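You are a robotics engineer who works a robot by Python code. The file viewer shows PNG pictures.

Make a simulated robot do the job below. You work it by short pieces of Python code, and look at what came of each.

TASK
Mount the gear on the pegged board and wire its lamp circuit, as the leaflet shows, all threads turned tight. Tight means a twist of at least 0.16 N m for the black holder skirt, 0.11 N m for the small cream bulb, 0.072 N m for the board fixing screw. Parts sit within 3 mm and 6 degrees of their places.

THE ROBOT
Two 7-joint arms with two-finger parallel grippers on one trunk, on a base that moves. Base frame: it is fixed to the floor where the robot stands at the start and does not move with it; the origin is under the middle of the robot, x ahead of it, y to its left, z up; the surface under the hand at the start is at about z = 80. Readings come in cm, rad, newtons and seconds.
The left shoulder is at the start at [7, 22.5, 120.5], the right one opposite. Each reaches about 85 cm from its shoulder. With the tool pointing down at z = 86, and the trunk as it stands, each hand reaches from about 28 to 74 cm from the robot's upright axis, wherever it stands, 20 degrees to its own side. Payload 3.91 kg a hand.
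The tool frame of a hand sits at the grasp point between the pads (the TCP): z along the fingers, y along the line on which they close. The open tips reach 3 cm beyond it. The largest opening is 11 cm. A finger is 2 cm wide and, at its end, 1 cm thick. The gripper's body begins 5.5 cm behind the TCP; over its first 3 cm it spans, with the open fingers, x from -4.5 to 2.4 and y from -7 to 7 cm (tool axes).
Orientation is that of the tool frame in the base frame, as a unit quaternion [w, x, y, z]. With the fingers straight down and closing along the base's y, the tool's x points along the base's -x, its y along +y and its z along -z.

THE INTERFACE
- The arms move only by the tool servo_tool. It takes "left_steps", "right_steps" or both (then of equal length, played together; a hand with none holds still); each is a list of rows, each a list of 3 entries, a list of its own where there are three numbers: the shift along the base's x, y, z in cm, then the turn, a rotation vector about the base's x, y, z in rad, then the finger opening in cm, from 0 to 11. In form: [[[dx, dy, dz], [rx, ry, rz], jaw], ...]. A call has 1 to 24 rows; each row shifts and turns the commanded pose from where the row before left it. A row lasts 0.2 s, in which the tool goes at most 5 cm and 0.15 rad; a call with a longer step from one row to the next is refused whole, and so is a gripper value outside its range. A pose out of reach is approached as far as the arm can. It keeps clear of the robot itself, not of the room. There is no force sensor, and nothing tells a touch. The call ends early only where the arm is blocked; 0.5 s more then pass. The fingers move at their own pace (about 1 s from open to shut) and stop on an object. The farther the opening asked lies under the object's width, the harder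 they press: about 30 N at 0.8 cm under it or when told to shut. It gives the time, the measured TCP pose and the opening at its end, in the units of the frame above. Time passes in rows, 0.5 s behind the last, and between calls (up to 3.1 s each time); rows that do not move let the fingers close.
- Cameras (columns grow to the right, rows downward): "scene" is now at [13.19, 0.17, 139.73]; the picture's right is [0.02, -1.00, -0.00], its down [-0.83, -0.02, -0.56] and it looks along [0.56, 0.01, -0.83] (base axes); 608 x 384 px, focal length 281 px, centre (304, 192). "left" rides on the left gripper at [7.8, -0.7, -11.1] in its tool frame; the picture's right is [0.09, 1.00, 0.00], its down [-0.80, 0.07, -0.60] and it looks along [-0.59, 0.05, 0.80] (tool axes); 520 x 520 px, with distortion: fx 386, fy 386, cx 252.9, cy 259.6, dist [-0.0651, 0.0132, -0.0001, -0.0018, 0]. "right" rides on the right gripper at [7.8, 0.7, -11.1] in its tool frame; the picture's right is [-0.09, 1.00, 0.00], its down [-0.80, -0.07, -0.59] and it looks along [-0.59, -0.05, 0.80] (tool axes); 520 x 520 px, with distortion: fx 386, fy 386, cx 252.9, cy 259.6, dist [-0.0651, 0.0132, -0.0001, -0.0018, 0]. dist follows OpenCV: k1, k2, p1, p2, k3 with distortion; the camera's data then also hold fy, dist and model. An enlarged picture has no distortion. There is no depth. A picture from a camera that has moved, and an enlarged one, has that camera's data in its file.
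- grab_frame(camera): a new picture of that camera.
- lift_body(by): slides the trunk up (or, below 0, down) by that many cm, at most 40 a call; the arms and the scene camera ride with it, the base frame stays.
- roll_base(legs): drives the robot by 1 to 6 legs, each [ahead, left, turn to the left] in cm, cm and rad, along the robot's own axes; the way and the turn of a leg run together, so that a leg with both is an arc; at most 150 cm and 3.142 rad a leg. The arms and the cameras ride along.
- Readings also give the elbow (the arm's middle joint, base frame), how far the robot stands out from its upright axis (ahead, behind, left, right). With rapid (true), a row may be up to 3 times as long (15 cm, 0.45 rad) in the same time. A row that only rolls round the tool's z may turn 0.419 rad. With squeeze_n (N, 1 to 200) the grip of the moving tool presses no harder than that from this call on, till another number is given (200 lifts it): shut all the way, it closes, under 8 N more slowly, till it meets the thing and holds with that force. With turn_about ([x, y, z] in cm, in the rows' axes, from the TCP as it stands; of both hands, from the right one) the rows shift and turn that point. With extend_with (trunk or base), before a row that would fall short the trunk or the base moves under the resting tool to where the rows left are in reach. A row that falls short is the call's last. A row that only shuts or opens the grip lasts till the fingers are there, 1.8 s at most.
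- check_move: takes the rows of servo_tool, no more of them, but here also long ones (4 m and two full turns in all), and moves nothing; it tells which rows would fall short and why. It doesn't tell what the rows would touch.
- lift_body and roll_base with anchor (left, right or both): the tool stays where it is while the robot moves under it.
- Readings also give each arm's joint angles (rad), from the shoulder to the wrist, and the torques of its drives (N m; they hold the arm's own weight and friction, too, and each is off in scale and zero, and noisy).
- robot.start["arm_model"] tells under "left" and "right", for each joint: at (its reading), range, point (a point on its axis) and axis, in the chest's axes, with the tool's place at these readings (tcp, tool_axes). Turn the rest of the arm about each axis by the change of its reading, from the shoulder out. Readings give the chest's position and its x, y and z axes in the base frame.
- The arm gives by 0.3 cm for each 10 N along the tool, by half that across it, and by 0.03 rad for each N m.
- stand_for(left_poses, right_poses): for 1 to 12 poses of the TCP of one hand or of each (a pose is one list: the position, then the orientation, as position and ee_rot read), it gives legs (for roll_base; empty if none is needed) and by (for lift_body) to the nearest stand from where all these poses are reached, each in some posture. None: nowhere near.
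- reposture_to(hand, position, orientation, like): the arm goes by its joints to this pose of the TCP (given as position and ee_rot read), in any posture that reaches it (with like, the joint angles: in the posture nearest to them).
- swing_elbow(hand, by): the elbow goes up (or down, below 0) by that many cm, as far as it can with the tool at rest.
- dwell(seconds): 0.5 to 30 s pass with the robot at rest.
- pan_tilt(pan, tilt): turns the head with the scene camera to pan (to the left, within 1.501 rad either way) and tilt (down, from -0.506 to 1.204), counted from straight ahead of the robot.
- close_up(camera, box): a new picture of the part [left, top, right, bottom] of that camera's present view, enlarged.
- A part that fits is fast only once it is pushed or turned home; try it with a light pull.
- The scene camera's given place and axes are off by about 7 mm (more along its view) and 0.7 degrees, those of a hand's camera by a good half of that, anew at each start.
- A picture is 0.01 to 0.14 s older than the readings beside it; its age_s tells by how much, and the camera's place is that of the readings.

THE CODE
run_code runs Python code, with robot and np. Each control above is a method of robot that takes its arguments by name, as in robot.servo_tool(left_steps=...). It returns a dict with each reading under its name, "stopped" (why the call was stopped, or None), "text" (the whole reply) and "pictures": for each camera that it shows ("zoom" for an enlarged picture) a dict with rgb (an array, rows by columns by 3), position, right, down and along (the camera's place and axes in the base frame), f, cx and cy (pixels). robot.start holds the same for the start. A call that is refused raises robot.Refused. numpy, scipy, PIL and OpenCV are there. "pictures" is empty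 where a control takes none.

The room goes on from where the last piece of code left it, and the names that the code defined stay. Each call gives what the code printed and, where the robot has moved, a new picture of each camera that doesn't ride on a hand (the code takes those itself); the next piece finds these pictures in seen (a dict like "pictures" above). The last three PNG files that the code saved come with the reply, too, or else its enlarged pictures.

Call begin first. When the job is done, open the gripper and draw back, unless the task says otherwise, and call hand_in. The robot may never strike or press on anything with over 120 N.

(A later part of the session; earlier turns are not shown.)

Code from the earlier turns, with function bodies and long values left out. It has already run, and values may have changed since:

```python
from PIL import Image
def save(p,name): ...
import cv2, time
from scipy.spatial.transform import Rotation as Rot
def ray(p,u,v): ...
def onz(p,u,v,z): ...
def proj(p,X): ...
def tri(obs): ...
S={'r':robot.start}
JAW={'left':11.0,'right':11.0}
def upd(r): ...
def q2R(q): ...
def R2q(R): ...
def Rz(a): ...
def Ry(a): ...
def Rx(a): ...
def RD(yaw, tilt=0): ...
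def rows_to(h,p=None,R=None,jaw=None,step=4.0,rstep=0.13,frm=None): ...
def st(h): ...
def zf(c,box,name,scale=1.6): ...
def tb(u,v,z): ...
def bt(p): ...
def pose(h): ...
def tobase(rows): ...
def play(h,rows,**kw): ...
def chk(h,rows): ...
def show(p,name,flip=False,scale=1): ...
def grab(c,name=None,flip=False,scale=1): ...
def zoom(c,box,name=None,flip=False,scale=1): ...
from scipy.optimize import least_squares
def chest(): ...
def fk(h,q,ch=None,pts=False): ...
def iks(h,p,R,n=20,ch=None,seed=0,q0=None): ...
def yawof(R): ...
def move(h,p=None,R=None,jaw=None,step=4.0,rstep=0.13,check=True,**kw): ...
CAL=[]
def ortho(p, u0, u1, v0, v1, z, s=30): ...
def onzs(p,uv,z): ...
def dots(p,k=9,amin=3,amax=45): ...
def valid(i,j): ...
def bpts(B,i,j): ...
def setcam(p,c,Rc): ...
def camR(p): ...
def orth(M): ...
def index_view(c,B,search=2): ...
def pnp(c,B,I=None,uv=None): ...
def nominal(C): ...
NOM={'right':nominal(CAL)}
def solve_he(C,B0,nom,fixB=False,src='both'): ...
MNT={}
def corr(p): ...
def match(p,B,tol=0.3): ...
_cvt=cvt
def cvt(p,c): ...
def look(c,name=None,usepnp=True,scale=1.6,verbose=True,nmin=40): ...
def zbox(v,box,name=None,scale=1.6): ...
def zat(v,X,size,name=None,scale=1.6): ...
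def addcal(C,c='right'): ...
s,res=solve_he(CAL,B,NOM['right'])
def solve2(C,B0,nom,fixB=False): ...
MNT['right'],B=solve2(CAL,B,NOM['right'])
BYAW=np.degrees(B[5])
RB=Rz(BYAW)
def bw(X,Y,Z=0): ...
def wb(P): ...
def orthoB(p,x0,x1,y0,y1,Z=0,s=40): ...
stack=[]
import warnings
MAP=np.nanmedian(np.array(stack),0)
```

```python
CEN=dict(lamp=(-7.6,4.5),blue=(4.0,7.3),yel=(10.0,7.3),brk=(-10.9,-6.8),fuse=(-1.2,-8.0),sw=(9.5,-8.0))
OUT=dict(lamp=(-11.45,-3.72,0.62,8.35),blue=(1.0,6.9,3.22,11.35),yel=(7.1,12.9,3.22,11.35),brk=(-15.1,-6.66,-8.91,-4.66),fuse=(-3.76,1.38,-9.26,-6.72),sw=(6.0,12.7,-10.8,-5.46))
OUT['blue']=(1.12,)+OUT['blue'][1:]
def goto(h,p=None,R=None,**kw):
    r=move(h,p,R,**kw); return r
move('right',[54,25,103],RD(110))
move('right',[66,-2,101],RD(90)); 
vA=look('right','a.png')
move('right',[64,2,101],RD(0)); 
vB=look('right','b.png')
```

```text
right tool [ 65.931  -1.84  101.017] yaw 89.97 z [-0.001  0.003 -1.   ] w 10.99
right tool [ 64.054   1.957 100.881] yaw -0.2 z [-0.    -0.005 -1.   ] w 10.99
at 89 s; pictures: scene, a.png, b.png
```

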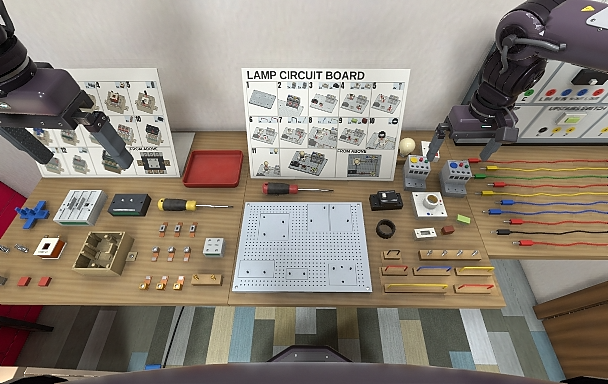

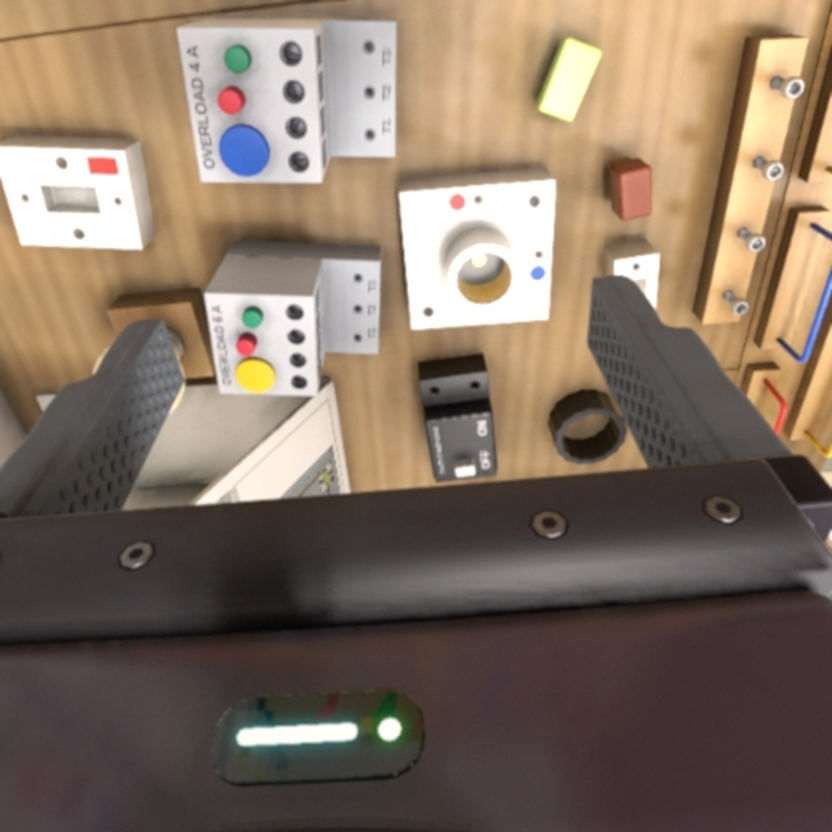

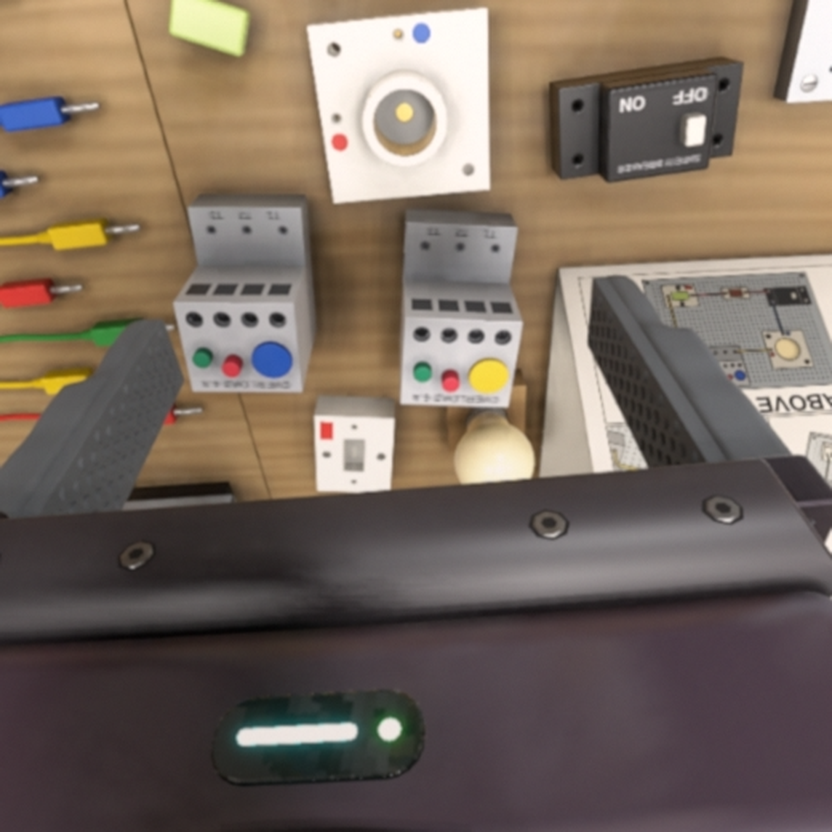

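```python
def D(x,y,s=1.6): return (x/s-0.5,y/s-0.5)
def tri2(name,*obs):
    X,e=tri([(p,)+D(*xy) for p,xy in obs]); print(name,X.round(2),[a.tolist() for a in e]); return X
for n,a,b in [('bBR',(178,27),(193,391)),('bFR',(322,21),(175,302)),('bFL',(323,182),(293,301)),('bBL',(201,182),(302,391)),('bsR',(396,22),(188,207)),('bsL',(395,157),(303,205)),
 ('bT3',(369,47),(211,230)),('bT2',(370,92),(247,230)),('bT1',(370,134),(283,230)),('bred',(231,100),(232,367)),
 ('yBR',(205,291),(401,403)),('yFR',(319,289),(402,317)),('yFL',(318,394),(523,320)),('yBL',(220,394),(509,408)),('yT3',(358,277),(425,246)),('yT1',(358,338),(495,248)),
 ('sFR',(124,149),(315,415)),('sFL',(142,248),(394,417)),('sBL',(21,244),(390,490)),
 ('lFR',(556,179),(308,26)),('lFL',(549,320),(487,8)),('lBL',(411,329),(490,189)),('lBR',(399,192),(334,203)),('lneck',(479,272),(404,127)),
 ('k1',(476,384),(577,105)),('k2',(435,390),(578,159))]:
    tri2(n,(vA,a),(vB,b))
print(onz(vB,*D(494,460),87),onz(vA,*D(140,378),87), onz(vB,*D(560,267),80))
```

```text
bBR [72.57 -8.83 86.63] [[0.4, -0.4], [0.3, 0.3]]
bFR [67.55 -8.33 86.52] [[-2.0, 2.0], [-1.7, -1.6]]
bFL [68.28 -2.78 86.57] [[0.9, -0.8], [0.7, 0.8]]
bBL [73.23 -3.34 86.59] [[1.0, -1.0], [0.7, 0.9]]
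bsR [64.73 -7.9  82.27] [[0.7, -0.6], [0.6, 0.6]]
bsL [65.36 -2.34 81.97] [[0.7, -0.6], [0.6, 0.7]]
bT3 [65.98 -7.08 82.31] [[0.7, -0.6], [0.6, 0.6]]
bT2 [66.17 -5.3  82.3 ] [[0.5, -0.5], [0.4, 0.5]]
bT1 [66.4  -3.53 82.23] [[0.6, -0.5], [0.5, 0.6]]
bred [71.12 -6.3  87.11] [[0.7, -0.7], [0.5, 0.6]]
yBR [74.52  1.51 86.48] [[0.4, -0.4], [0.3, 0.4]]
yFR [69.42  2.   86.63] [[-1.0, 1.0], [-0.8, -1.1]]
yFL [70.41  7.72 86.42] [[0.5, -0.5], [0.4, 0.6]]
yBL [75.29  7.02 86.68] [[0.4, -0.5], [0.3, 0.5]]
yT3 [67.94  3.43 82.25] [[0.4, -0.3], [0.3, 0.4]]
yT1 [68.41  6.97 82.31] [[0.7, -0.6], [0.6, 0.8]]
sFR [77.97 -4.1  82.07] [[0.3, -0.3], [0.2, 0.3]]
sFL [78.71  0.68 82.05] [[0.8, -0.8], [0.5, 0.8]]
sBL [84.93 -0.25 81.93] [[1.2, -1.2], [0.6, 1.1]]
lFR [57.78 -0.66 82.24] [[0.4, -0.3], [0.4, 0.5]]
lFL [57.87  6.84 82.49] [[0.7, -0.5], [0.6, 1.0]]
lBL [65.45  6.8  82.18] [[0.6, -0.5], [0.5, 0.8]]
lBR [65.34 -0.77 82.27] [[0.7, -0.6], [0.6, 0.7]]
lneck [61.82  2.96 84.11] [[0.3, -0.2], [0.3, 0.4]]
k1 [61.98 10.78 82.29] [[0.4, -0.4], [0.4, 0.6]]
k2 [64.4  10.98 82.23] [[0.6, -0.5], [0.5, 0.8]]
[78.396  6.141 87.   ] [78.881  5.492 87.   ] [70.725 10.82  80.   ]
at 89 s; pictures: none, as the robot has not moved
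```

```python
CALL=[]
move('right',[60,-5,104],RD(60))
move('left',[50,55,106],RD(-70))
for pos,yaw,tilt in [([52,50,100],-90,0),([52,46,93],-90,0),([52,56,96],-90,25),([48,42,95],-40,-10),([54,41,95],-135,0),([57,38,97],-180,0),([53,38,95],-180,-25),([53,33,95],-225,0),([52,32,97],-265,-5),([52,40,94],-160,10),([50,48,95],-100,-20)]:
    try: move('left',pos,RD(yaw,tilt))
    except RuntimeError: continue
    upd(robot.dwell(seconds=0.5)); st('left'); c=grab('left'); c['dots']=dots(c)
    c['I'],c['uv'],info=index_view(c,B); print(info); CALL.append(c)
NOM['left']=nominal(CALL)
MNT['left'],_=solve2(CALL,B,NOM['left'],fixB=True)
_=solve2(CALL,B,NOM['left'])
move('left',[50,62,108],RD(-90))
```

```text
left t 96.0 p [51.93 50.1  99.9 ] z [-0.002 -0.003 -1.   ] yaw -89.8 w 11.0 q [ 2.04  0.57 -2.23  1.97 -1.06  0.22  1.34] tq [16.07, 0.63, 7.48, -1.44, -0.06, -0.07, 0.06]
(np.int64(402), [(np.int64(-400), 0, 0), (np.int64(-380), 1, 0)])
left t 97.5 p [52.12 46.15 93.01] z [ 0.  0. -1.] yaw -90.3 w 11.0 q [ 1.86  0.4  -2.25  1.84 -0.96  0.11  1.39] tq [16.18, 0.67, 7.05, 0.04, -0.1, -0.11, -0.02]
(np.int64(349), [(np.int64(-349), 0, 0), (np.int64(-332), 1, 0)])
left t 99.3 p [51.95 55.97 95.87] z [-0.002 -0.422 -0.907] yaw -90.1 w 11.0 q [ 1.81  1.09 -2.15  1.94 -0.86  0.26  0.86] tq [12.72, -1.59, 8.19, -0.04, 0.61, 0.25, -0.03]
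(np.int64(406), [(np.int64(-403), 0, 0), (np.int64(-376), 1, 0)])
left t 102.1 p [47.99 41.82 95.08] z [-0.136  0.116 -0.984] yaw -40.0 w 11.0 q [ 1.76  0.27 -2.03  1.78 -1.26  0.22  2.35] tq [16.57, 1.75, 7.81, 0.1, -0.29, -0.02, 0.0]
(np.int64(383), [(np.int64(-383), 0, 0), (np.int64(-367), 1, 0)])
left t 105.6 p [54.18 41.12 94.93] z [-0.003  0.001 -1.   ] yaw -134.7 w 11.0 q [ 1.9   0.23 -2.23  1.73 -0.96  0.23  0.68] tq [17.2, 1.96, 6.87, -1.23, -0.13, -0.06, 0.05]
(np.int64(407), [(np.int64(-406), 0, 0), (np.int64(-390), -1, 0)])
left t 108.0 p [56.76 37.85 97.07] z [-0.006 -0.003 -1.   ] yaw -179.9 w 11.0 q [ 1.95  0.1  -2.26  1.6  -0.91  0.37 -0.09] tq [17.44, 2.18, 6.6, -2.67, -0.06, -0.09, 0.05]
(np.int64(447), [(np.int64(-447), 0, 0), (np.int64(-408), -1, 0)])
left t 109.8 p [53.07 38.12 95.04] z [ 0.422 -0.001 -0.907] yaw -180.0 w 11.0 q [ 1.94  0.1  -2.26  1.96 -0.94 -0.31  0.21] tq [15.92, 1.97, 6.14, -1.44, -0.2, -0.5, 0.0]
(np.int64(334), [(np.int64(-334), 0, 0), (np.int64(-318), 0, -1)])
left t 112.2 p [53.01 32.96 94.97] z [ 0.003 -0.003 -1.   ] yaw 134.9 w 11.0 q [ 1.92 -0.02 -2.23  1.61 -0.89  0.31 -0.73] tq [16.53, 2.68, 6.56, -1.86, -0.03, -0.24, 0.11]
(np.int64(431), [(np.int64(-429), 0, 0), (np.int64(-410), -1, 0)])
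left t 114.3 p [52.01 32.2  96.87] z [ 0.012 -0.087 -0.996] yaw 94.8 w 11.0 q [ 2.04 -0.   -2.28  1.72 -0.71  0.34 -1.32] tq [15.94, 3.87, 5.91, -2.42, 0.17, -0.11, -0.03]
(np.int64(379), [(np.int64(-379), 0, 0), (np.int64(-365), -1, 0)])
left t 118.1 p [51.95 39.83 94.08] z [-0.165 -0.06  -0.984] yaw -159.9 w 11.0 q [ 1.75  0.29 -2.09  1.65 -1.07  0.31  0.14] tq [17.7, 0.78, 7.67, -0.5, -0.04, 0.09, 0.02]
(np.int64(363), [(np.int64(-363), 0, 0), (np.int64(-339), -1, 0)])
left t 120.8 p [50.07 47.95 95.16] z [ 0.068  0.336 -0.939] yaw -100.2 w 11.0 q [ 1.87  0.2  -2.21  1.86 -1.29  0.07  1.4 ] tq [15.73, 1.13, 6.23, -0.78, -0.8, -0.13, -0.09]
(np.int64(207), [(np.int64(-207), 0, 0), (np.int64(-195), 1, 0)])
x [-0.4422, 0.0899, 0.5332, -0.0021, -0.0047, 0.0038] sd [0.013 0.013 0.013 0.    0.    0.   ] rms 1.1940614909440483
x [-0.3905, 0.0852, 0.3698, -0.0021, -0.0057, 0.0053, 50.9843, 37.2787, 81.4283, -0.0139, 0.8878] sd [0.044 0.019 0.08  0.    0.001 0.001 0.015 0.017 0.06  0.001 0.003] rms 1.0997424255201385
at 122 s; pictures: scene
```

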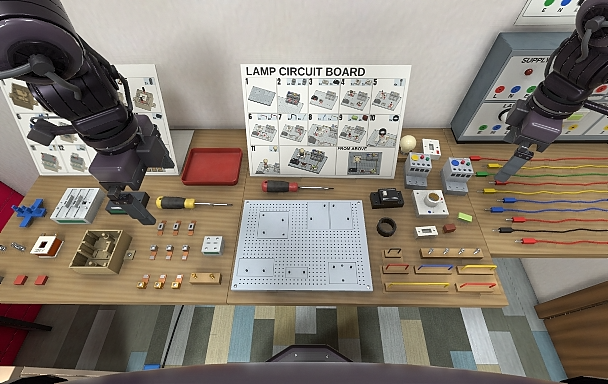

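```python
move('right',[52,30,100],RD(90)); move('right',[52,30,90],RD(90),jaw=3)
move('left',[52,55,96],RD(-90,38))
vl=look('left','a.png'); vr=look('right','b.png')
z=zat(vl,vr['tp']+[0,0,1.5],15,'c.png')
```

```text
SHORT by [ 0.07 -0.46 -0.22]
pnp n 385 rms 0.09 d [ 0.035 -0.043 -0.077  0.    -0.    -0.001]
left tool [52.121 55.031 95.953] yaw -90.19 z [-0.004 -0.615 -0.789] w 11.0
pnp n 237 rms 0.11 d [-0.068  0.078  0.001 -0.    -0.001 -0.   ]
right tool [52.05  29.835 89.83 ] yaw 89.95 z [-0.001  0.012 -1.   ] w 2.99
at 127 s; pictures: scene, a.png, b.png, c.png
```

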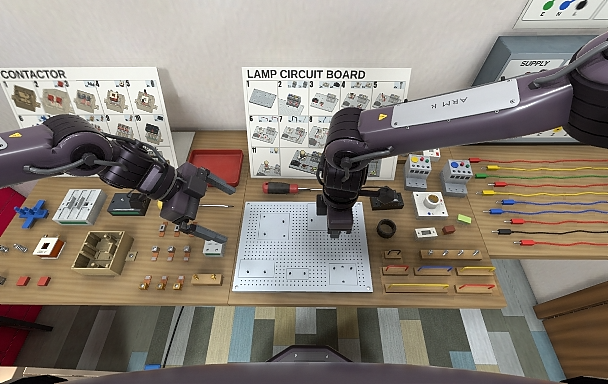

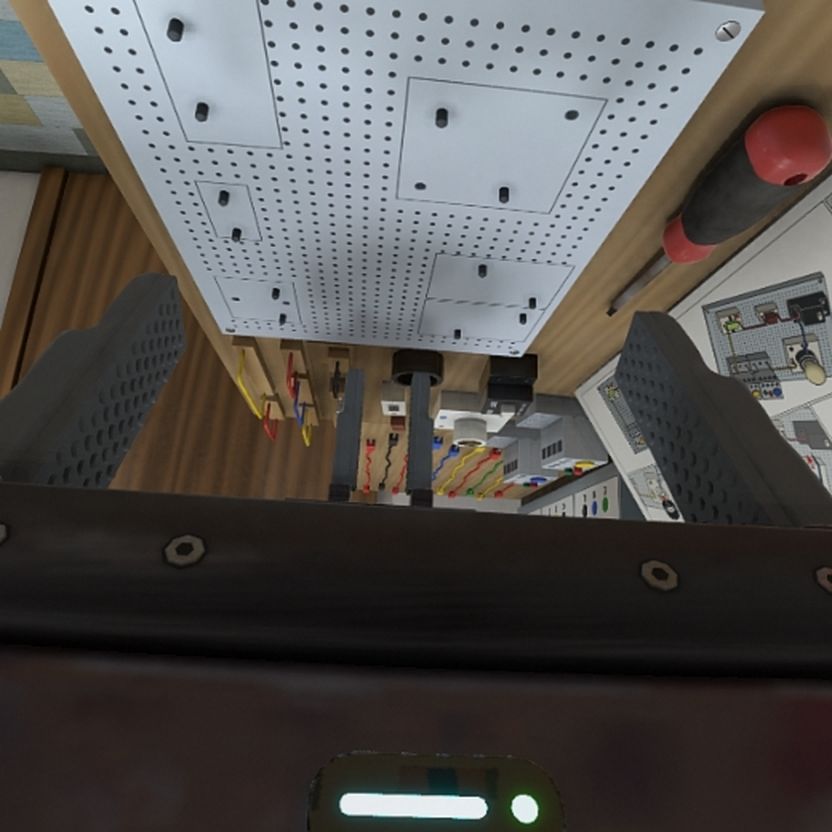

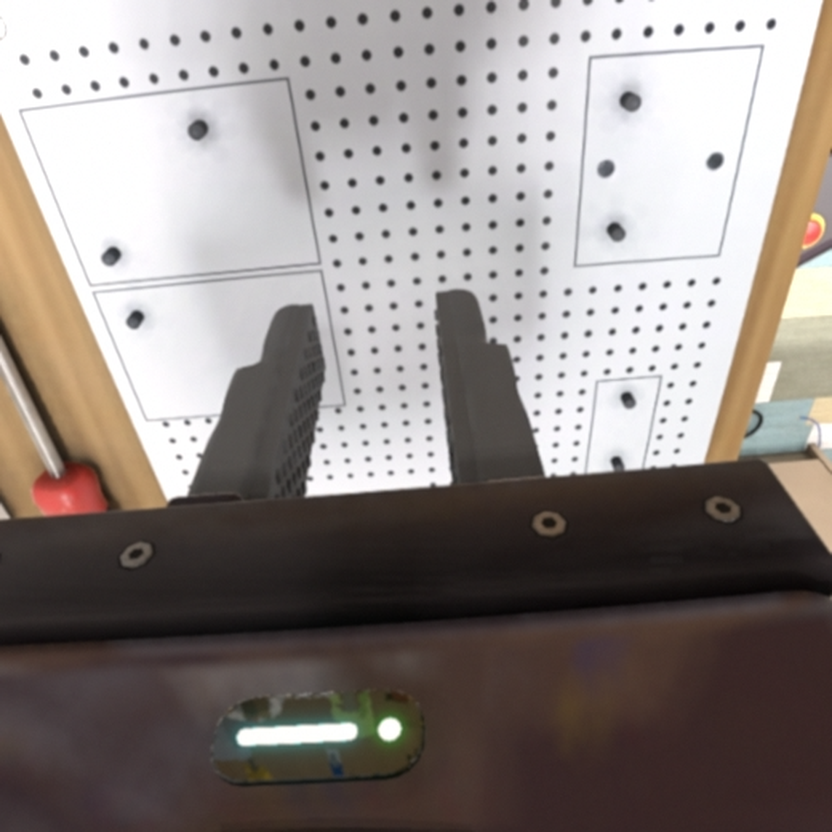

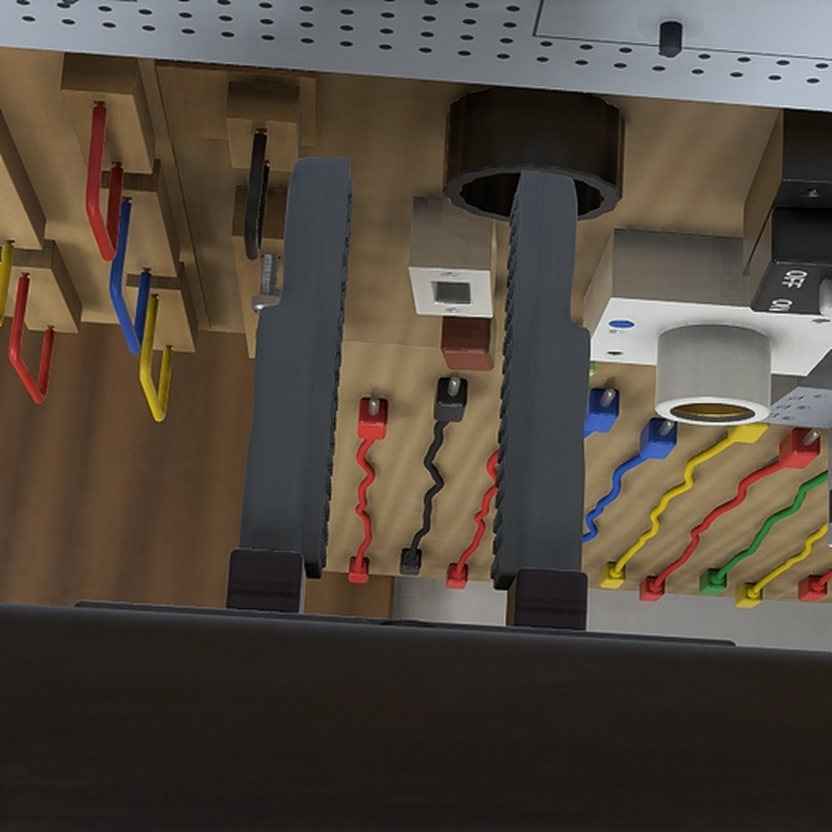

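```python
def draw(p,segs,name=None,scale=1.6,col=(255,0,0),img=None,pts=None):
    im=cv2.resize(p['rgb'],None,fx=scale,fy=scale,interpolation=cv2.INTER_CUBIC) if img is None else img
    for sg in segs:
        sg=np.array(sg,float); Q=np.vstack([np.linspace(sg[i],sg[i+1],6) for i in range(len(sg)-1)])
        uv=(proj(p,Q)+0.5)*scale-0.5
        if np.abs(uv).max()<1e4: cv2.polylines(im,[np.round(uv*16).astype('int32')],False,col,1,cv2.LINE_AA,4)
    for X in ([] if pts is None else pts):
        uv=(proj(p,X)+0.5)*scale-0.5; cv2.drawMarker(im,tuple(int(round(a)) for a in uv),col,cv2.MARKER_CROSS,9,1)
    if name: Image.fromarray(im).save(name)
    return im
def fingers(v,w):
    return [[v['tp']+v['tR']@np.array(x) for x in([1,s*w/2,-3],[1,s*w/2,3],[-1,s*w/2,3],[-1,s*w/2,-3])] for s in(1,-1)]
z1=zat(vl,vr['tp']+[0,0,-1],7); draw(z1,fingers(vr,3),'a.png')
z2=zat(vr,vr['tp']+[0,0,-1.5],7); draw(z2,fingers(vr,3),'b.png')
z3=zat(vl,bw(-5.2,5.7,0.4),4,'c.png'); draw(z3,[[bw(-5.2,5.7,0),bw(-5.2,5.7,1)],[bw(-5.2,5.45,0),bw(-5.2,5.95,0)],[bw(-5.2,5.45,.5),bw(-5.2,5.95,.5)]],'c.png')
```

```text
at 127 s; pictures: a.png, b.png, c.png
```

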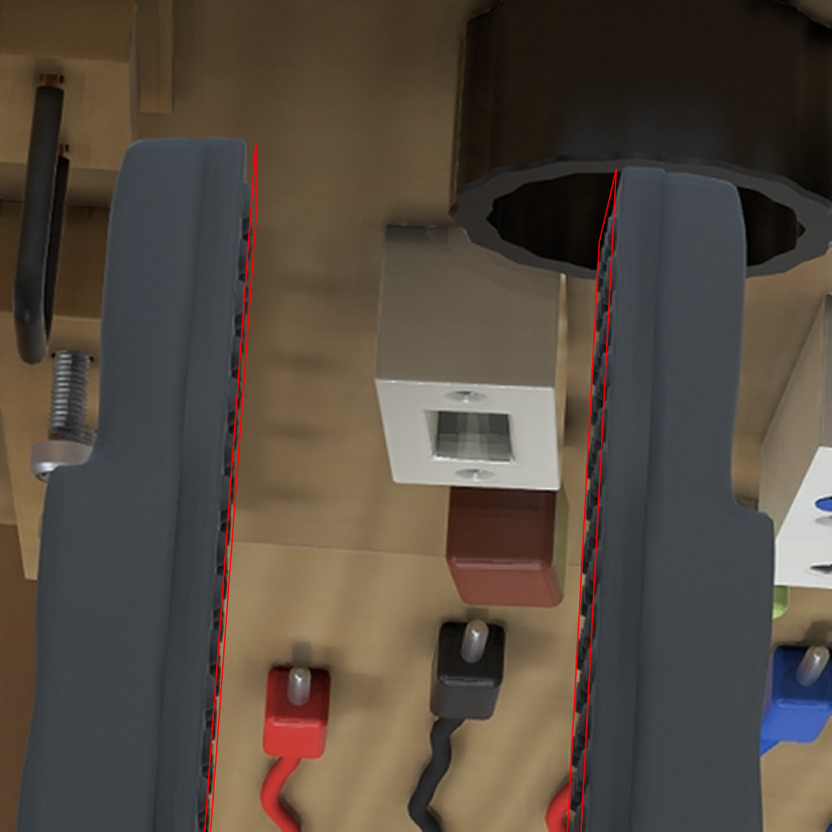

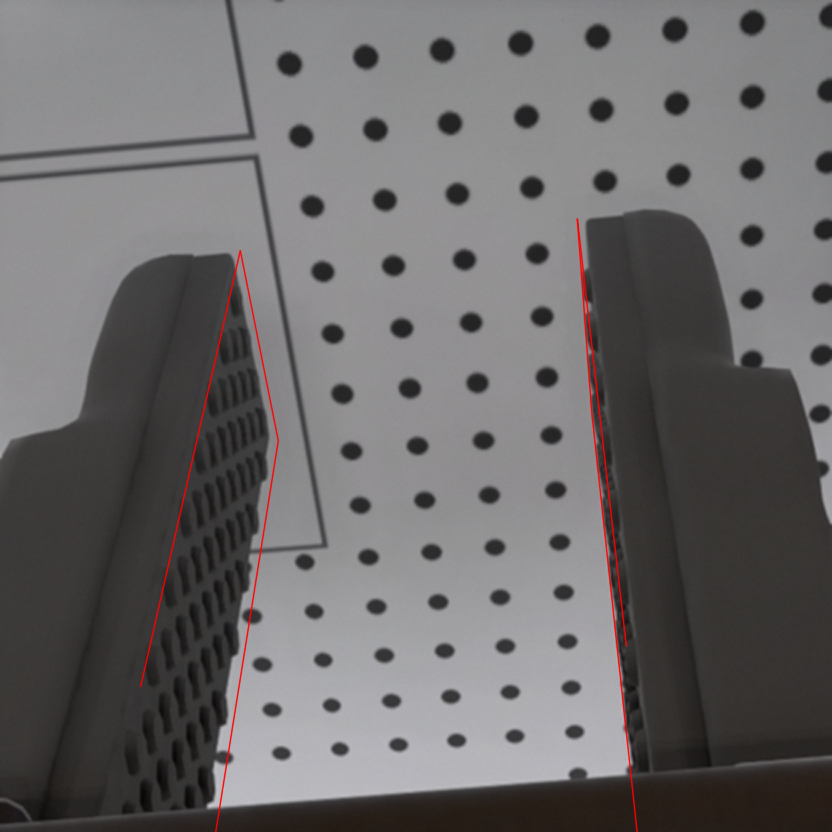

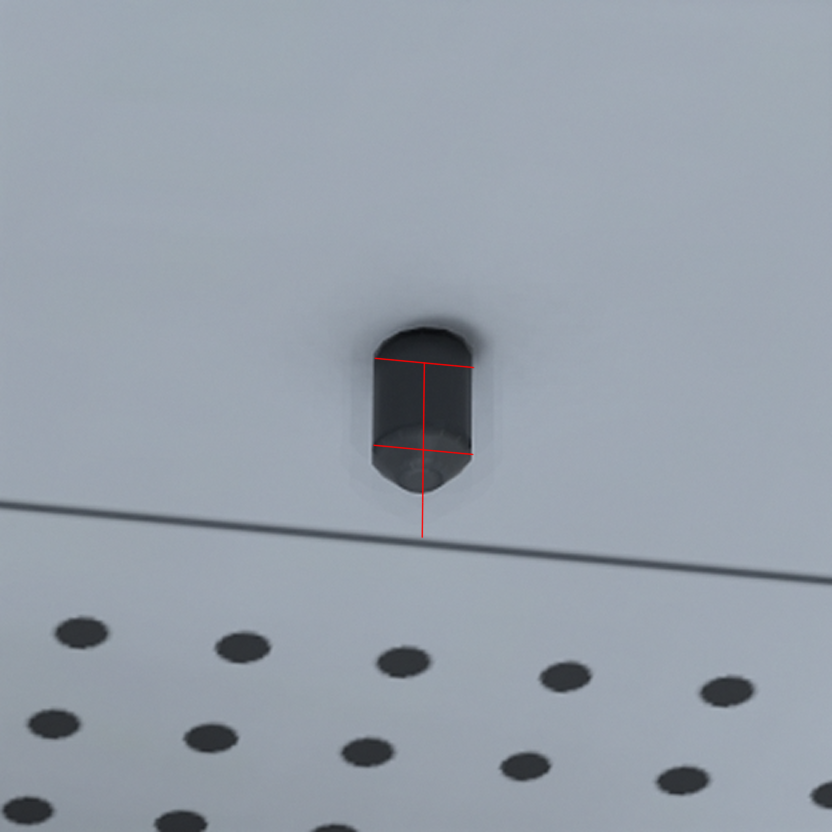

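```python
src2='''
PB=np.array([[0,1,0],[-1,0,0],[0,0,1.]])   # part (X right,Y away,Z up) -> bench at yaw 0
def PR(yaw): return Rz(yaw)@PB
def pyaw(R): M=R@PB.T; return np.degrees(np.arctan2(M[1,0],M[0,0]))
def boxedges(b,skip=()):
    x0,x1,y0,y1,z0,z1=b; E=[]
    for z,n in((z1,'t'),(z0,'b')):
        if n in skip: continue
        E+=[((x0,y0,z),(x1,y0,z)),((x1,y0,z),(x1,y1,z)),((x1,y1,z),(x0,y1,z)),((x0,y1,z),(x0,y0,z))]
    if 'v' not in skip: E+=[((x,y,z0),(x,y,z1)) for x in(x0,x1) for y in(y0,y1)]
    return E
def hitbox(o,P,b,eps=0.04):
    lo=np.array(b[0::2])+eps; hi=np.array(b[1::2])-eps; d=P-o; d=np.where(np.abs(d)<1e-9,1e-9,d)
    t1=(lo-o)/d;t2=(hi-o)/d; tn=np.minimum(t1,t2).max(1); tf=np.maximum(t1,t2).min(1)
    return (tn<tf)&(tn<1)&(tf>0)
def samples(M):
    P=[];Tn=[]
    for a,b in M['edges']:
        a=np.array(a,float);b=np.array(b,float);L=np.linalg.norm(b-a); n=M.get('n',10)
        for t in np.linspace(0.1,0.9,n): P.append(a+(b-a)*t);Tn.append((b-a)/L)
    for c,r in M.get('circles',[]):
        for t in np.arange(12)*np.pi/6:
            P.append(np.array(c)+r*np.array([np.cos(t),np.sin(t),0]));Tn.append([-np.sin(t),np.cos(t),0])
    return np.array(P),np.array(Tn)
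def visible(v,M,P,t,R):
    o=R.T@(v['position']-t); ok=np.ones(len(P),bool)
    for b in M['boxes']: ok&=~hitbox(o,P,b)
    W=P@R.T+t
    for tp,tR,w in v.get('grips',[]):
        o=tR.T@(v['position']-tp); Q=(W-tp)@tR
        for b in([-1.15,1.15,w/2-.02,w/2+1.2,0,3.1],[-1.15,1.15,-w/2-1.2,-w/2+.02,0,3.1],[-1.3,1.3,w/2-.02,w/2+1.7,-6,.4],[-1.3,1.3,-w/2-1.7,-w/2+.02,-6,.4],[-4.5,2.5,-7,7,-8.5,-5.3]):
            ok&=~hitbox(o,Q,b,-0.02)
    uv=proj(v,W);H,Wd=v['rgb'].shape[:2]
    return ok&(uv[:,0]>6)&(uv[:,0]<Wd-7)&(uv[:,1]>6)&(uv[:,1]<H-7)
def fit(views,mk,t,R,dims=(),free='xya',ranges=(0.25,0.15,0.08,0.05),name=None,verbose=True,dprior=0.3):
    t=np.array(t,float); dims=np.array(dims,float); d0=dims.copy(); nd=len(dims); idx=['xyzrpa'.index(c) for c in free]
    ims=[cv2.GaussianBlur(v['rgb'].astype('float32'),(0,0),0.9) for v in views]
    for rg in ranges:
        M=mk(*dims); P,Tn=samples(M); obs=[]
        for v,im in zip(views,ims):
            ok=np.where(visible(v,M,P,t,R))[0]
            if len(ok)<2: continue
            W=P[ok]@R.T+t; uv=proj(v,W); tg=proj(v,W+0.02*Tn[ok]@R.T)-uv; tl=np.linalg.norm(tg,axis=1,keepdims=True); tg/=tl; nm=tg[:,::-1]*[1,-1]
            ppc=v['f']/np.mean((W-v['position'])@v['along']); k=max(2,rg*ppc); s=np.arange(-k-1,k+1.01,0.5); prof=0
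            for a in(-2,-1,0,1,2):
                G=(uv[:,None]+s[None,:,None]*nm[:,None]+a*tg[:,None]).astype('float32')
                prof=prof+cv2.remap(im,G[...,0],G[...,1],cv2.INTER_LINEAR,borderMode=cv2.BORDER_REPLICATE)/5
            g=np.linalg.norm(prof[:,2:]-prof[:,:-2],axis=2); ss=s[1:-1]; gw=g*np.exp(-0.5*(ss/k)**2)
            j=gw[:,1:-1].argmax(1)+1; ii=np.arange(len(j)); a,b,c=g[ii,j-1],g[ii,j],g[ii,j+1]
            good=(b>=a)&(b>=c)&(b>2.5)&(tl[:,0]>0.005*ppc); off=ss[j]+0.25*(a-c)/np.minimum(a-2*b+c,-1e-6)
            obs.append((v,ok[good],(uv+off[:,None]*nm)[good],nm[good],ppc,np.minimum(b[good]/10,1)))
        def un(x):
            y=np.zeros(6); y[idx]=x[:len(idx)]; return t+y[:3],Rot.from_rotvec(y[3:]).as_matrix()@R,dims+x[len(idx):]
        def f(x):
            t_,R_,d_=un(x); P_=samples(mk(*d_))[0] if nd else P
            return np.concatenate([w*((np.atleast_2d(proj(v,P_[k_]@R_.T+t_))-q)*n_).sum(1)/pc for v,k_,q,n_,pc,w in obs if len(k_)]+[(d_-d0)*0.01/dprior,x[:len(idx)]*0.01])
        s_=least_squares(f,np.zeros(len(idx)+nd),loss='cauchy',f_scale=max(0.012,rg/5)); t,R,dims=un(s_.x)
    if verbose: print('fit t',t,'yaw',round(pyaw(R),2),'up',R[:,2],'dims',dims,'n',len(s_.fun),'med',round(np.median(np.abs(s_.fun)),4))
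    if name:
        out=[overlay(v,mk(*dims),t,R,scale=1.6 if len(views)==1 else 1.45) for v in views]
        if len(out)>2:
            if len(out)%2: out.append(out[0]*0)
            show(np.vstack([np.hstack(out[i:i+2]) for i in range(0,len(out),2)]),name)
        else: show(np.hstack(out),name)
    return t,R,dims
def overlay(v,M,t,R,name=None,scale=1.6,img=None,col=(255,0,0)):
    M=dict(M,n=24); P,_=samples(M); ok=visible(v,M,P,t,R)
    im=cv2.resize(v['rgb'],None,fx=scale,fy=scale,interpolation=cv2.INTER_CUBIC) if img is None else img
    if ok.any():
        for q in np.atleast_2d((proj(v,P[ok]@R.T+t)+.5)*scale-.5): cv2.circle(im,tuple(int(round(a*16)) for a in q),20,col,-1,cv2.LINE_AA,4)
    if name: show(im,name)
    return im
_look=look
def look(c,name=None,**kw):
    p=_look(c,name,**kw); p['grips']=[(p['tp'],p['tR'],S['r'][c+'_grip_width'])]
    o='left' if c=='right' else 'right'; p['grips'].append(pose(o)+(S['r'][o+'_grip_width'],)); return p
def zbox(v,box,name=None,scale=1.6):
    z=zoom(v['cam'],box); z=setcam(z,v['position'],camR(v))
    for k in('tp','tR','grips'):
        if k in v: z[k]=v[k]
    if name: show(z,name,scale=scale)
    return z
def relay(w=2.8,d=4.0,h1=2.2,h2=6.5,ys=-1.0,hy=-2.7,hx=1.8):
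    b1=[-w,w,-d,d,0,h1]; b2=[-w,w,ys,d,h1,h2]
    E=boxedges(b2,'bv')+[((x,d,0),(x,d,h2)) for x in(-w,w)]+[((x,ys,h1),(x,ys,h2)) for x in(-w,w)]+[((x,-d,0),(x,-d,h1)) for x in(-w,w)]+[((x,-d,h1),(x,ys,h1)) for x in(-w,w)]+[((-w,-d,h1),(w,-d,h1))]+boxedges(b1,'tv')
    return dict(boxes=[b1,[-w,w,ys,d,0,h2]],edges=E,circles=[((x,hy,h1),0.16) for x in(-hx,0,hx)])
'''
exec(src2)
move('left',[50,60,106],RD(-90))
move('right',[52,30,100],RD(90),jaw=7.5)
move('right',[66,-5,100],RD(85))
move('right',[70.2,-7,94],RD(83)); upd(robot.dwell(seconds=0.5))
v1=look('right','a.png'); z1=zat(v1,[69,-5.7,84],13)
vA['grips']=[(vA['tp'],vA['tR'],11)]; vB['grips']=[(vB['tp'],vB['tR'],11)]
tb_,Rb_,dm=fit([z1,vA,vB],relay,[68.9,-5.65,80.05],PR(-6.8),dims=[2.8,4,2.2,6.5,-1,-2.7,1.8],free='xyza',name='b.png')
```

```text
right tool [70.257 -6.91  94.061] yaw 82.93 z [-0.001 -0.005 -1.   ] w 7.45
fit t [69.012 -5.669 79.855] yaw -6.63 up [0. 0. 1.] dims [ 2.768  3.966  2.351  6.719 -1.036 -2.87   1.804] n 277 med 0.0121
at 136 s; pictures: scene, a.png, b.png
```

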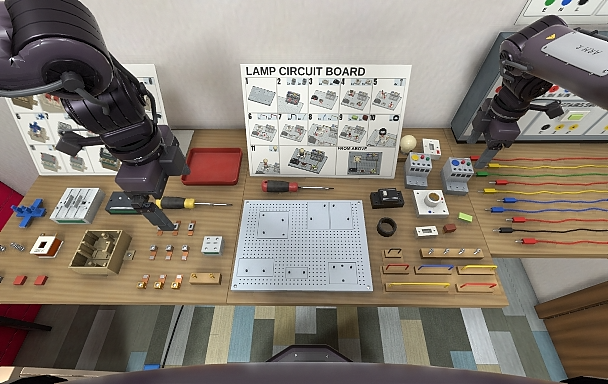

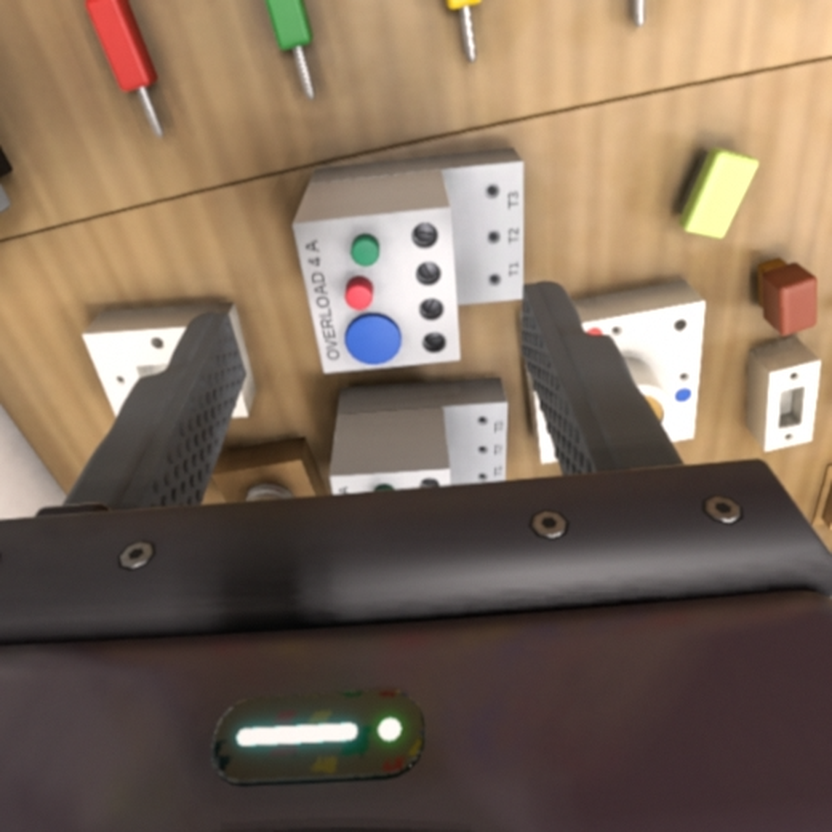

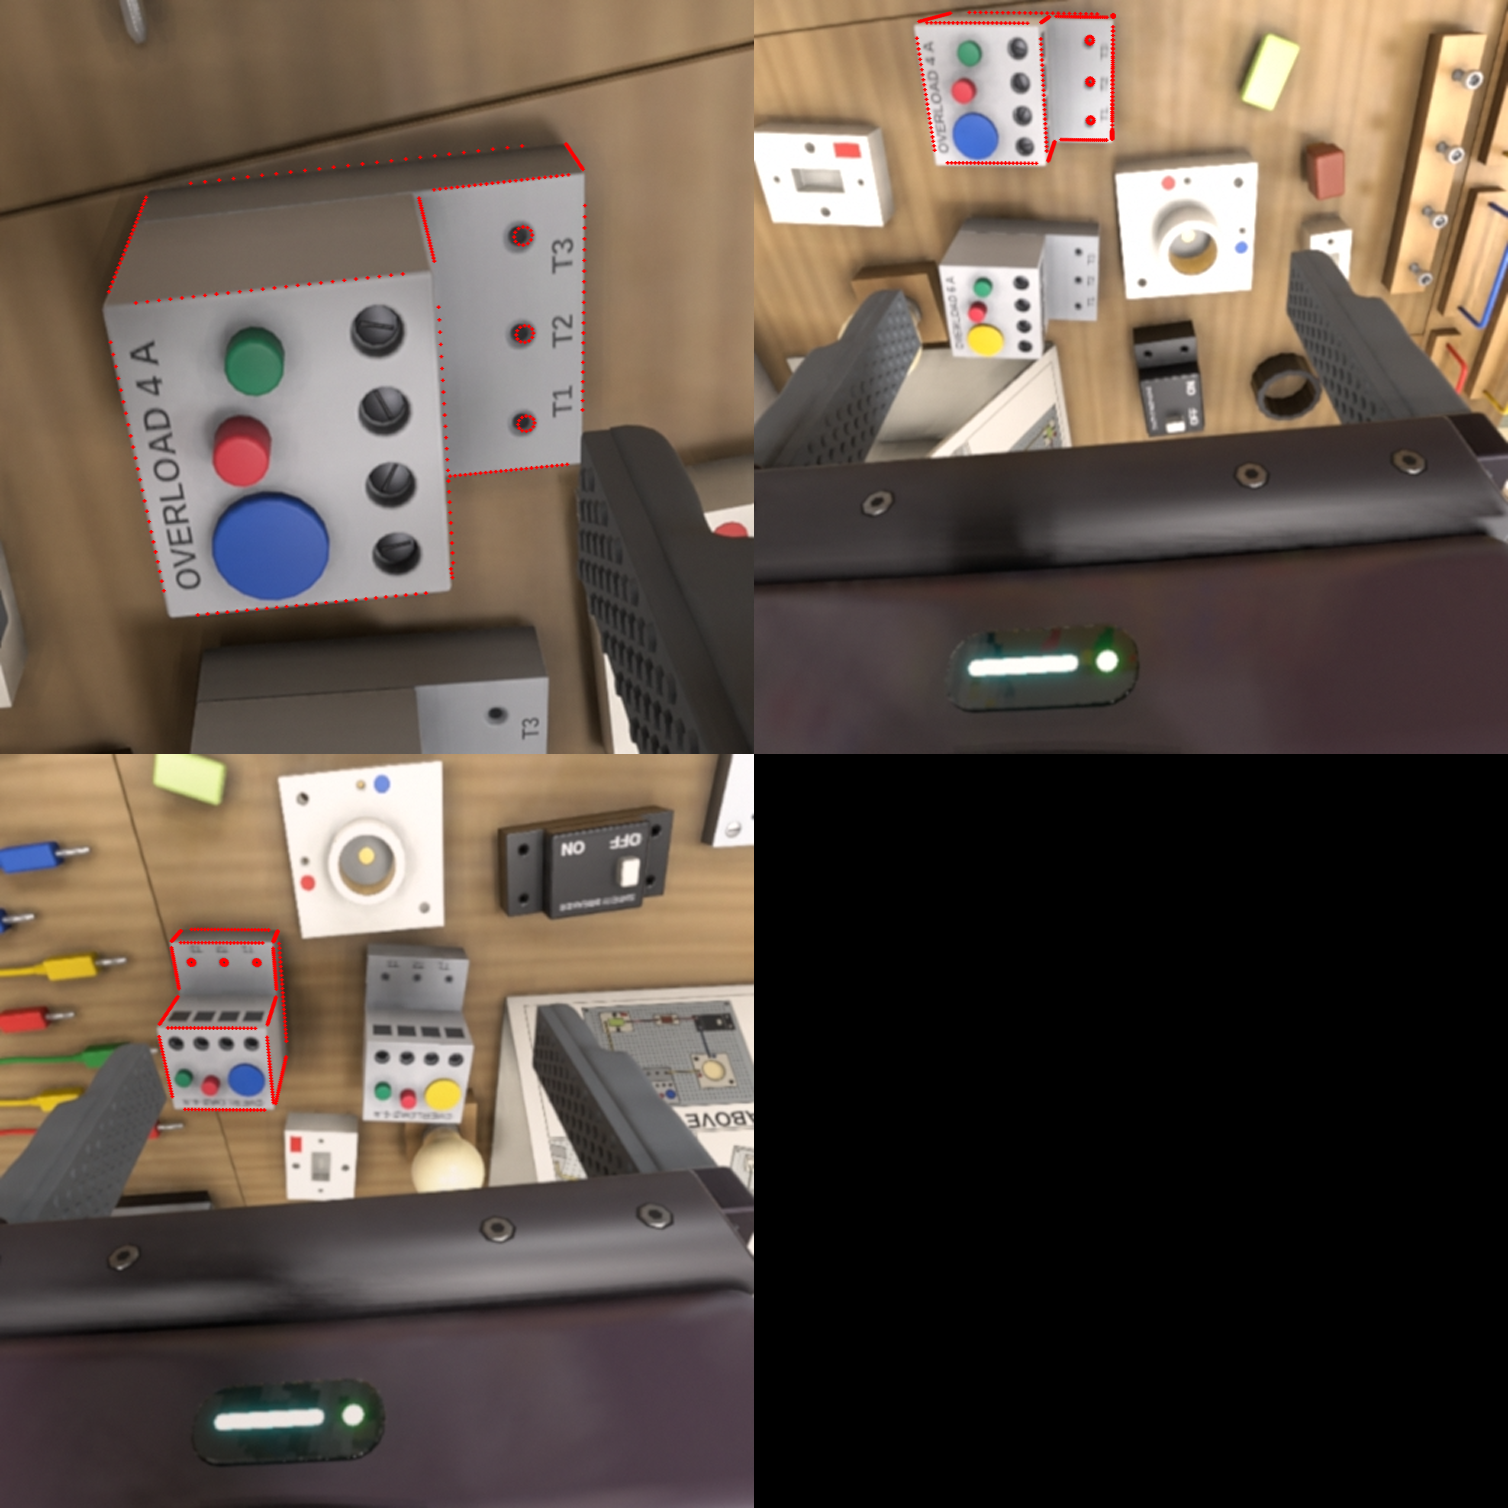

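```python
def rel(h,dp=(0,0,0),rv=(0,0,0),jaw=None,n=1,settle=0,**kw):
    j=JAW[h] if jaw is None else jaw
    rows=[[(np.array(dp,float)/n).tolist(),(np.array(rv,float)/n).tolist(),j]]*n+[[[0,0,0],[0,0,0],j]]*settle
    return play(h,rows,**kw)
def est(h,usepnp=True):
    return look(h,usepnp=usepnp,verbose=False)
def precise(h,p,R,tol=0.06,atol=0.004,it=3,usepnp=True,step=1.5):
    for k in range(it+1):
        v=est(h,usepnp); d=np.array(p)-v['tp']; rv=Rot.from_matrix(R@v['tR'].T).as_rotvec()
        if (np.abs(d).max()<tol and np.abs(rv).max()<atol) or k==it: break
        n=int(max(1,np.ceil(np.linalg.norm(d)/step),np.ceil(np.linalg.norm(rv)/0.08)))
        r=rel(h,d,rv,n=n,settle=2)
        if r['stopped']: break
    print(h,'precise err',d,rv,'pnp',v['pnp'],'it',k); return v
def jaw(h,w,**kw):
    r=rel(h,jaw=w,**kw); r=upd(robot.dwell(seconds=0.5)); print('width',r[h+'_grip_width']); return r
RM=relay(2.77,3.97,2.36,6.72,-1.02,-2.85,1.8)
g=tb_+Rb_@np.array([0,1.48,0]); Rg=RD(90+pyaw(Rb_))
move('right',[g[0],g[1],91.5],Rg,step=2); precise('right',[g[0],g[1],91.0],Rg)
v=precise('right',[g[0],g[1],86.9],Rg,it=1); show(v,'a.png',scale=1.6)
print(onz(cvt(seen['scene'],'scene'),452,142,80))
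```

```text
right precise err [-0.09   0.018  0.057] [-0.    -0.002  0.001] pnp False it 3
right precise err [0.057 0.01  0.033] [-0.002  0.001  0.   ] pnp False it 1
[ 87.047 -13.396  80.   ]
at 141 s; pictures: scene, a.png
```

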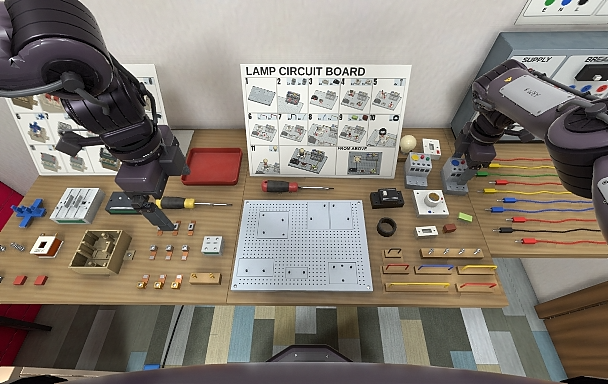

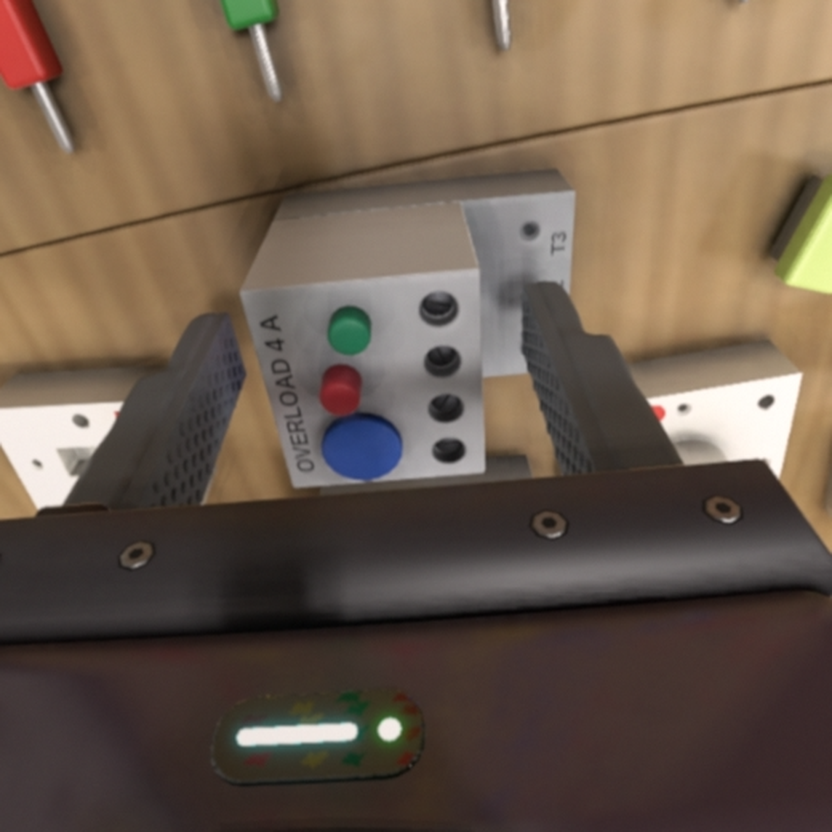

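```python
jaw('right',0)
v=look('right'); z=zat(v,tb_+[0.5,-1,4],10)
t1,R1,_=fit([z],lambda:RM,tb_,Rb_,free='xyza',name='a.png')
def inhand(v,t,R): return v['tR'].T@(t-v['tp']), v['tR'].T@R
def outhand(v,H): return v['tp']+v['tR']@H[0], v['tR']@H[1]
H=inhand(v,t1,R1); print(H)
rel('right',[0,0,2],n=3); rel('right',[0,0,9],n=4,settle=1)
v=look('right'); t,R=outhand(v,H); z=zat(v,t+[0.5,-1,4],10)
t2,R2,_=fit([z],lambda:RM,t,R,free='xyzrpa',name='b.png'); print(inhand(v,t2,R2))
```

```text
width 4.99
right tool [70.552 -5.823 86.92 ] yaw 83.42 z [-0. -0. -1.] w 4.99
fit t [69.079 -5.621 79.788] yaw -6.13 up [0. 0. 1.] dims [] n 59 med 0.0044
(array([-0.034,  1.486,  7.132]), array([[ 1.   , -0.008,  0.   ],
       [-0.008, -1.   ,  0.   ],
       [ 0.   , -0.   , -1.   ]]))
right tool [70.345 -5.998 97.848] yaw 83.39 z [ 0.003 -0.003 -1.   ] w 4.99
fit t [68.887 -5.794 90.72 ] yaw -6.2 up [-0.001 -0.001  1.   ] dims [] n 74 med 0.0037
(array([-0.053,  1.496,  7.123]), array([[ 1.   , -0.007,  0.004],
       [-0.007, -1.   , -0.002],
       [ 0.004,  0.002, -1.   ]]))
at 145 s; pictures: scene, a.png, b.png
```

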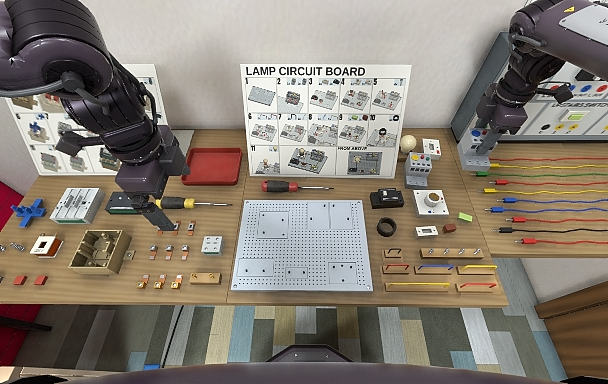

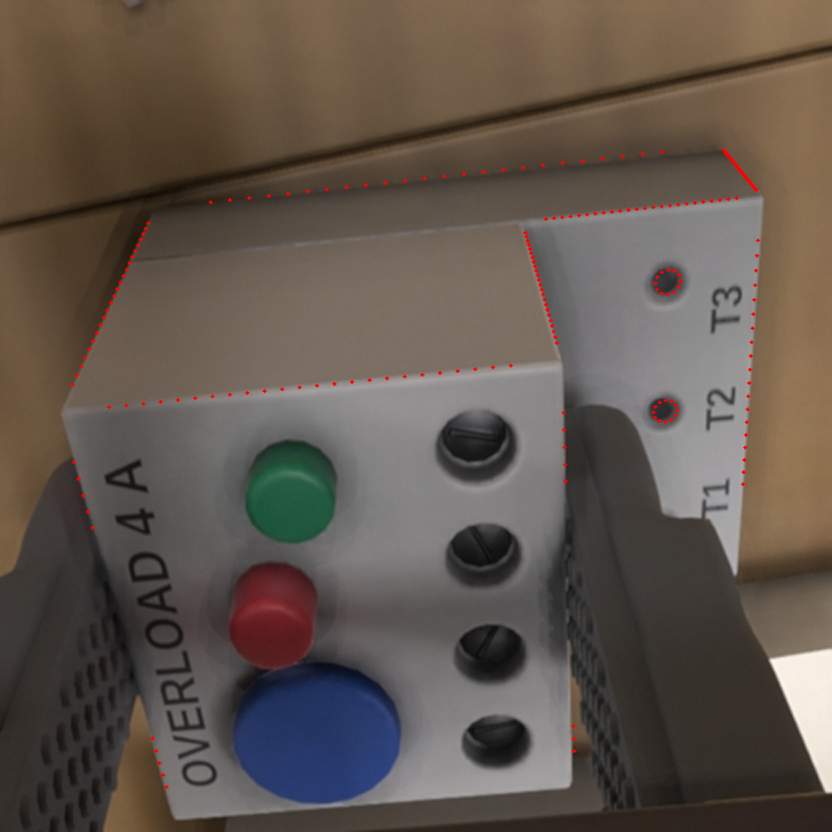

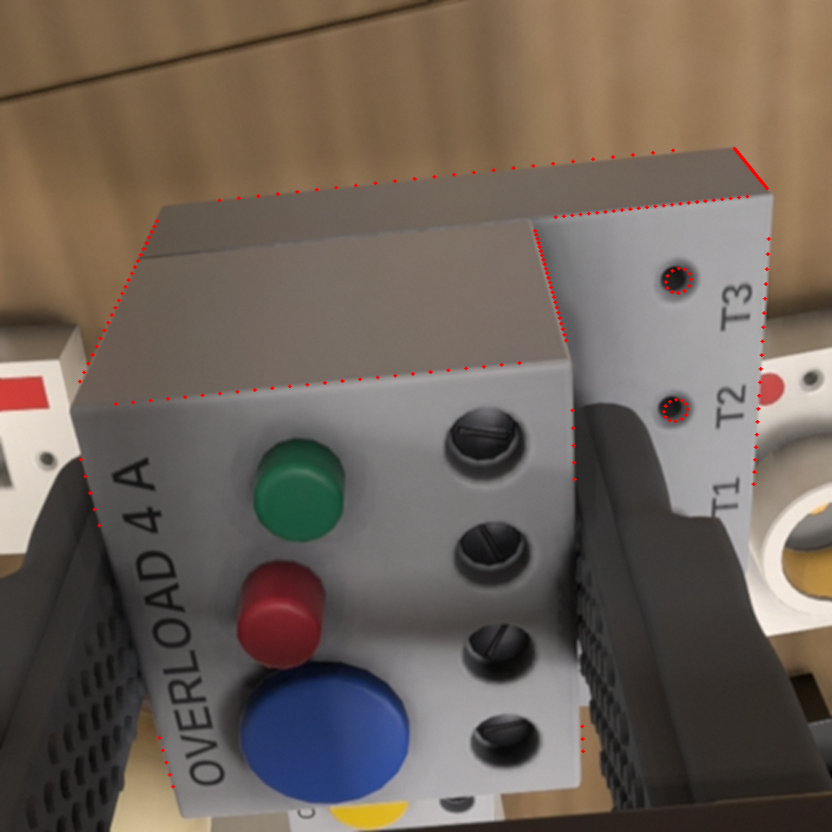

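```python
H=inhand(v,t2,R2)
def toolfor(H,t,R):
    tR=R@H[1].T; return t-tR@H[0],tR
RP=PR(BYAW)
p,R=toolfor(H,bw(4.0,7.3,3),RP)
move('right',[60,10,98.5],R); move('right',[p[0],p[1],97],R)
move('left',[56,54,96],RD(-90,35))
move('right',p,R,step=2)
p,R=toolfor(H,bw(4.0,7.3,1.1),RP)
vr=precise('right',p,R,tol=0.04); vl=look('left')
t,R_=outhand(vr,H); zr=zat(vr,t+[0.5,-1,3],12); zl=zat(vl,t+[0,0,2.5],12)
t3,R3,dm=fit([zr,zl],relay,t,R_,dims=[2.77,3.97,2.36,6.72,-1.02,-2.85,1.8],free='xyzrpa',name='a.png'); print(wb(t3),pyaw(R3)-BYAW,inhand(vr,t3,R3))
```

```text
right precise err [ 0.02   0.004 -0.01 ] [-0.003 -0.002  0.001] pnp True it 1
pnp n 383 rms 0.09 d [-0.041  0.021 -0.034  0.001  0.001  0.   ]
left tool [56.082 53.921 96.008] yaw -89.81 z [ 0.003 -0.57  -0.821] w 11.0
fit t [58.266 33.125 82.588] yaw -1.22 up [-0.002  0.008  1.   ] dims [ 2.722  4.002  2.176  6.59  -0.993 -2.909  1.815] n 181 med 0.0049
[4.047 7.274 1.223] -0.5285700201957478 (array([0.011, 1.489, 7.013]), array([[ 1.   ,  0.001, -0.007],
       [ 0.001, -1.   ,  0.002],
       [-0.007, -0.002, -1.   ]]))
at 153 s; pictures: scene, a.png
```

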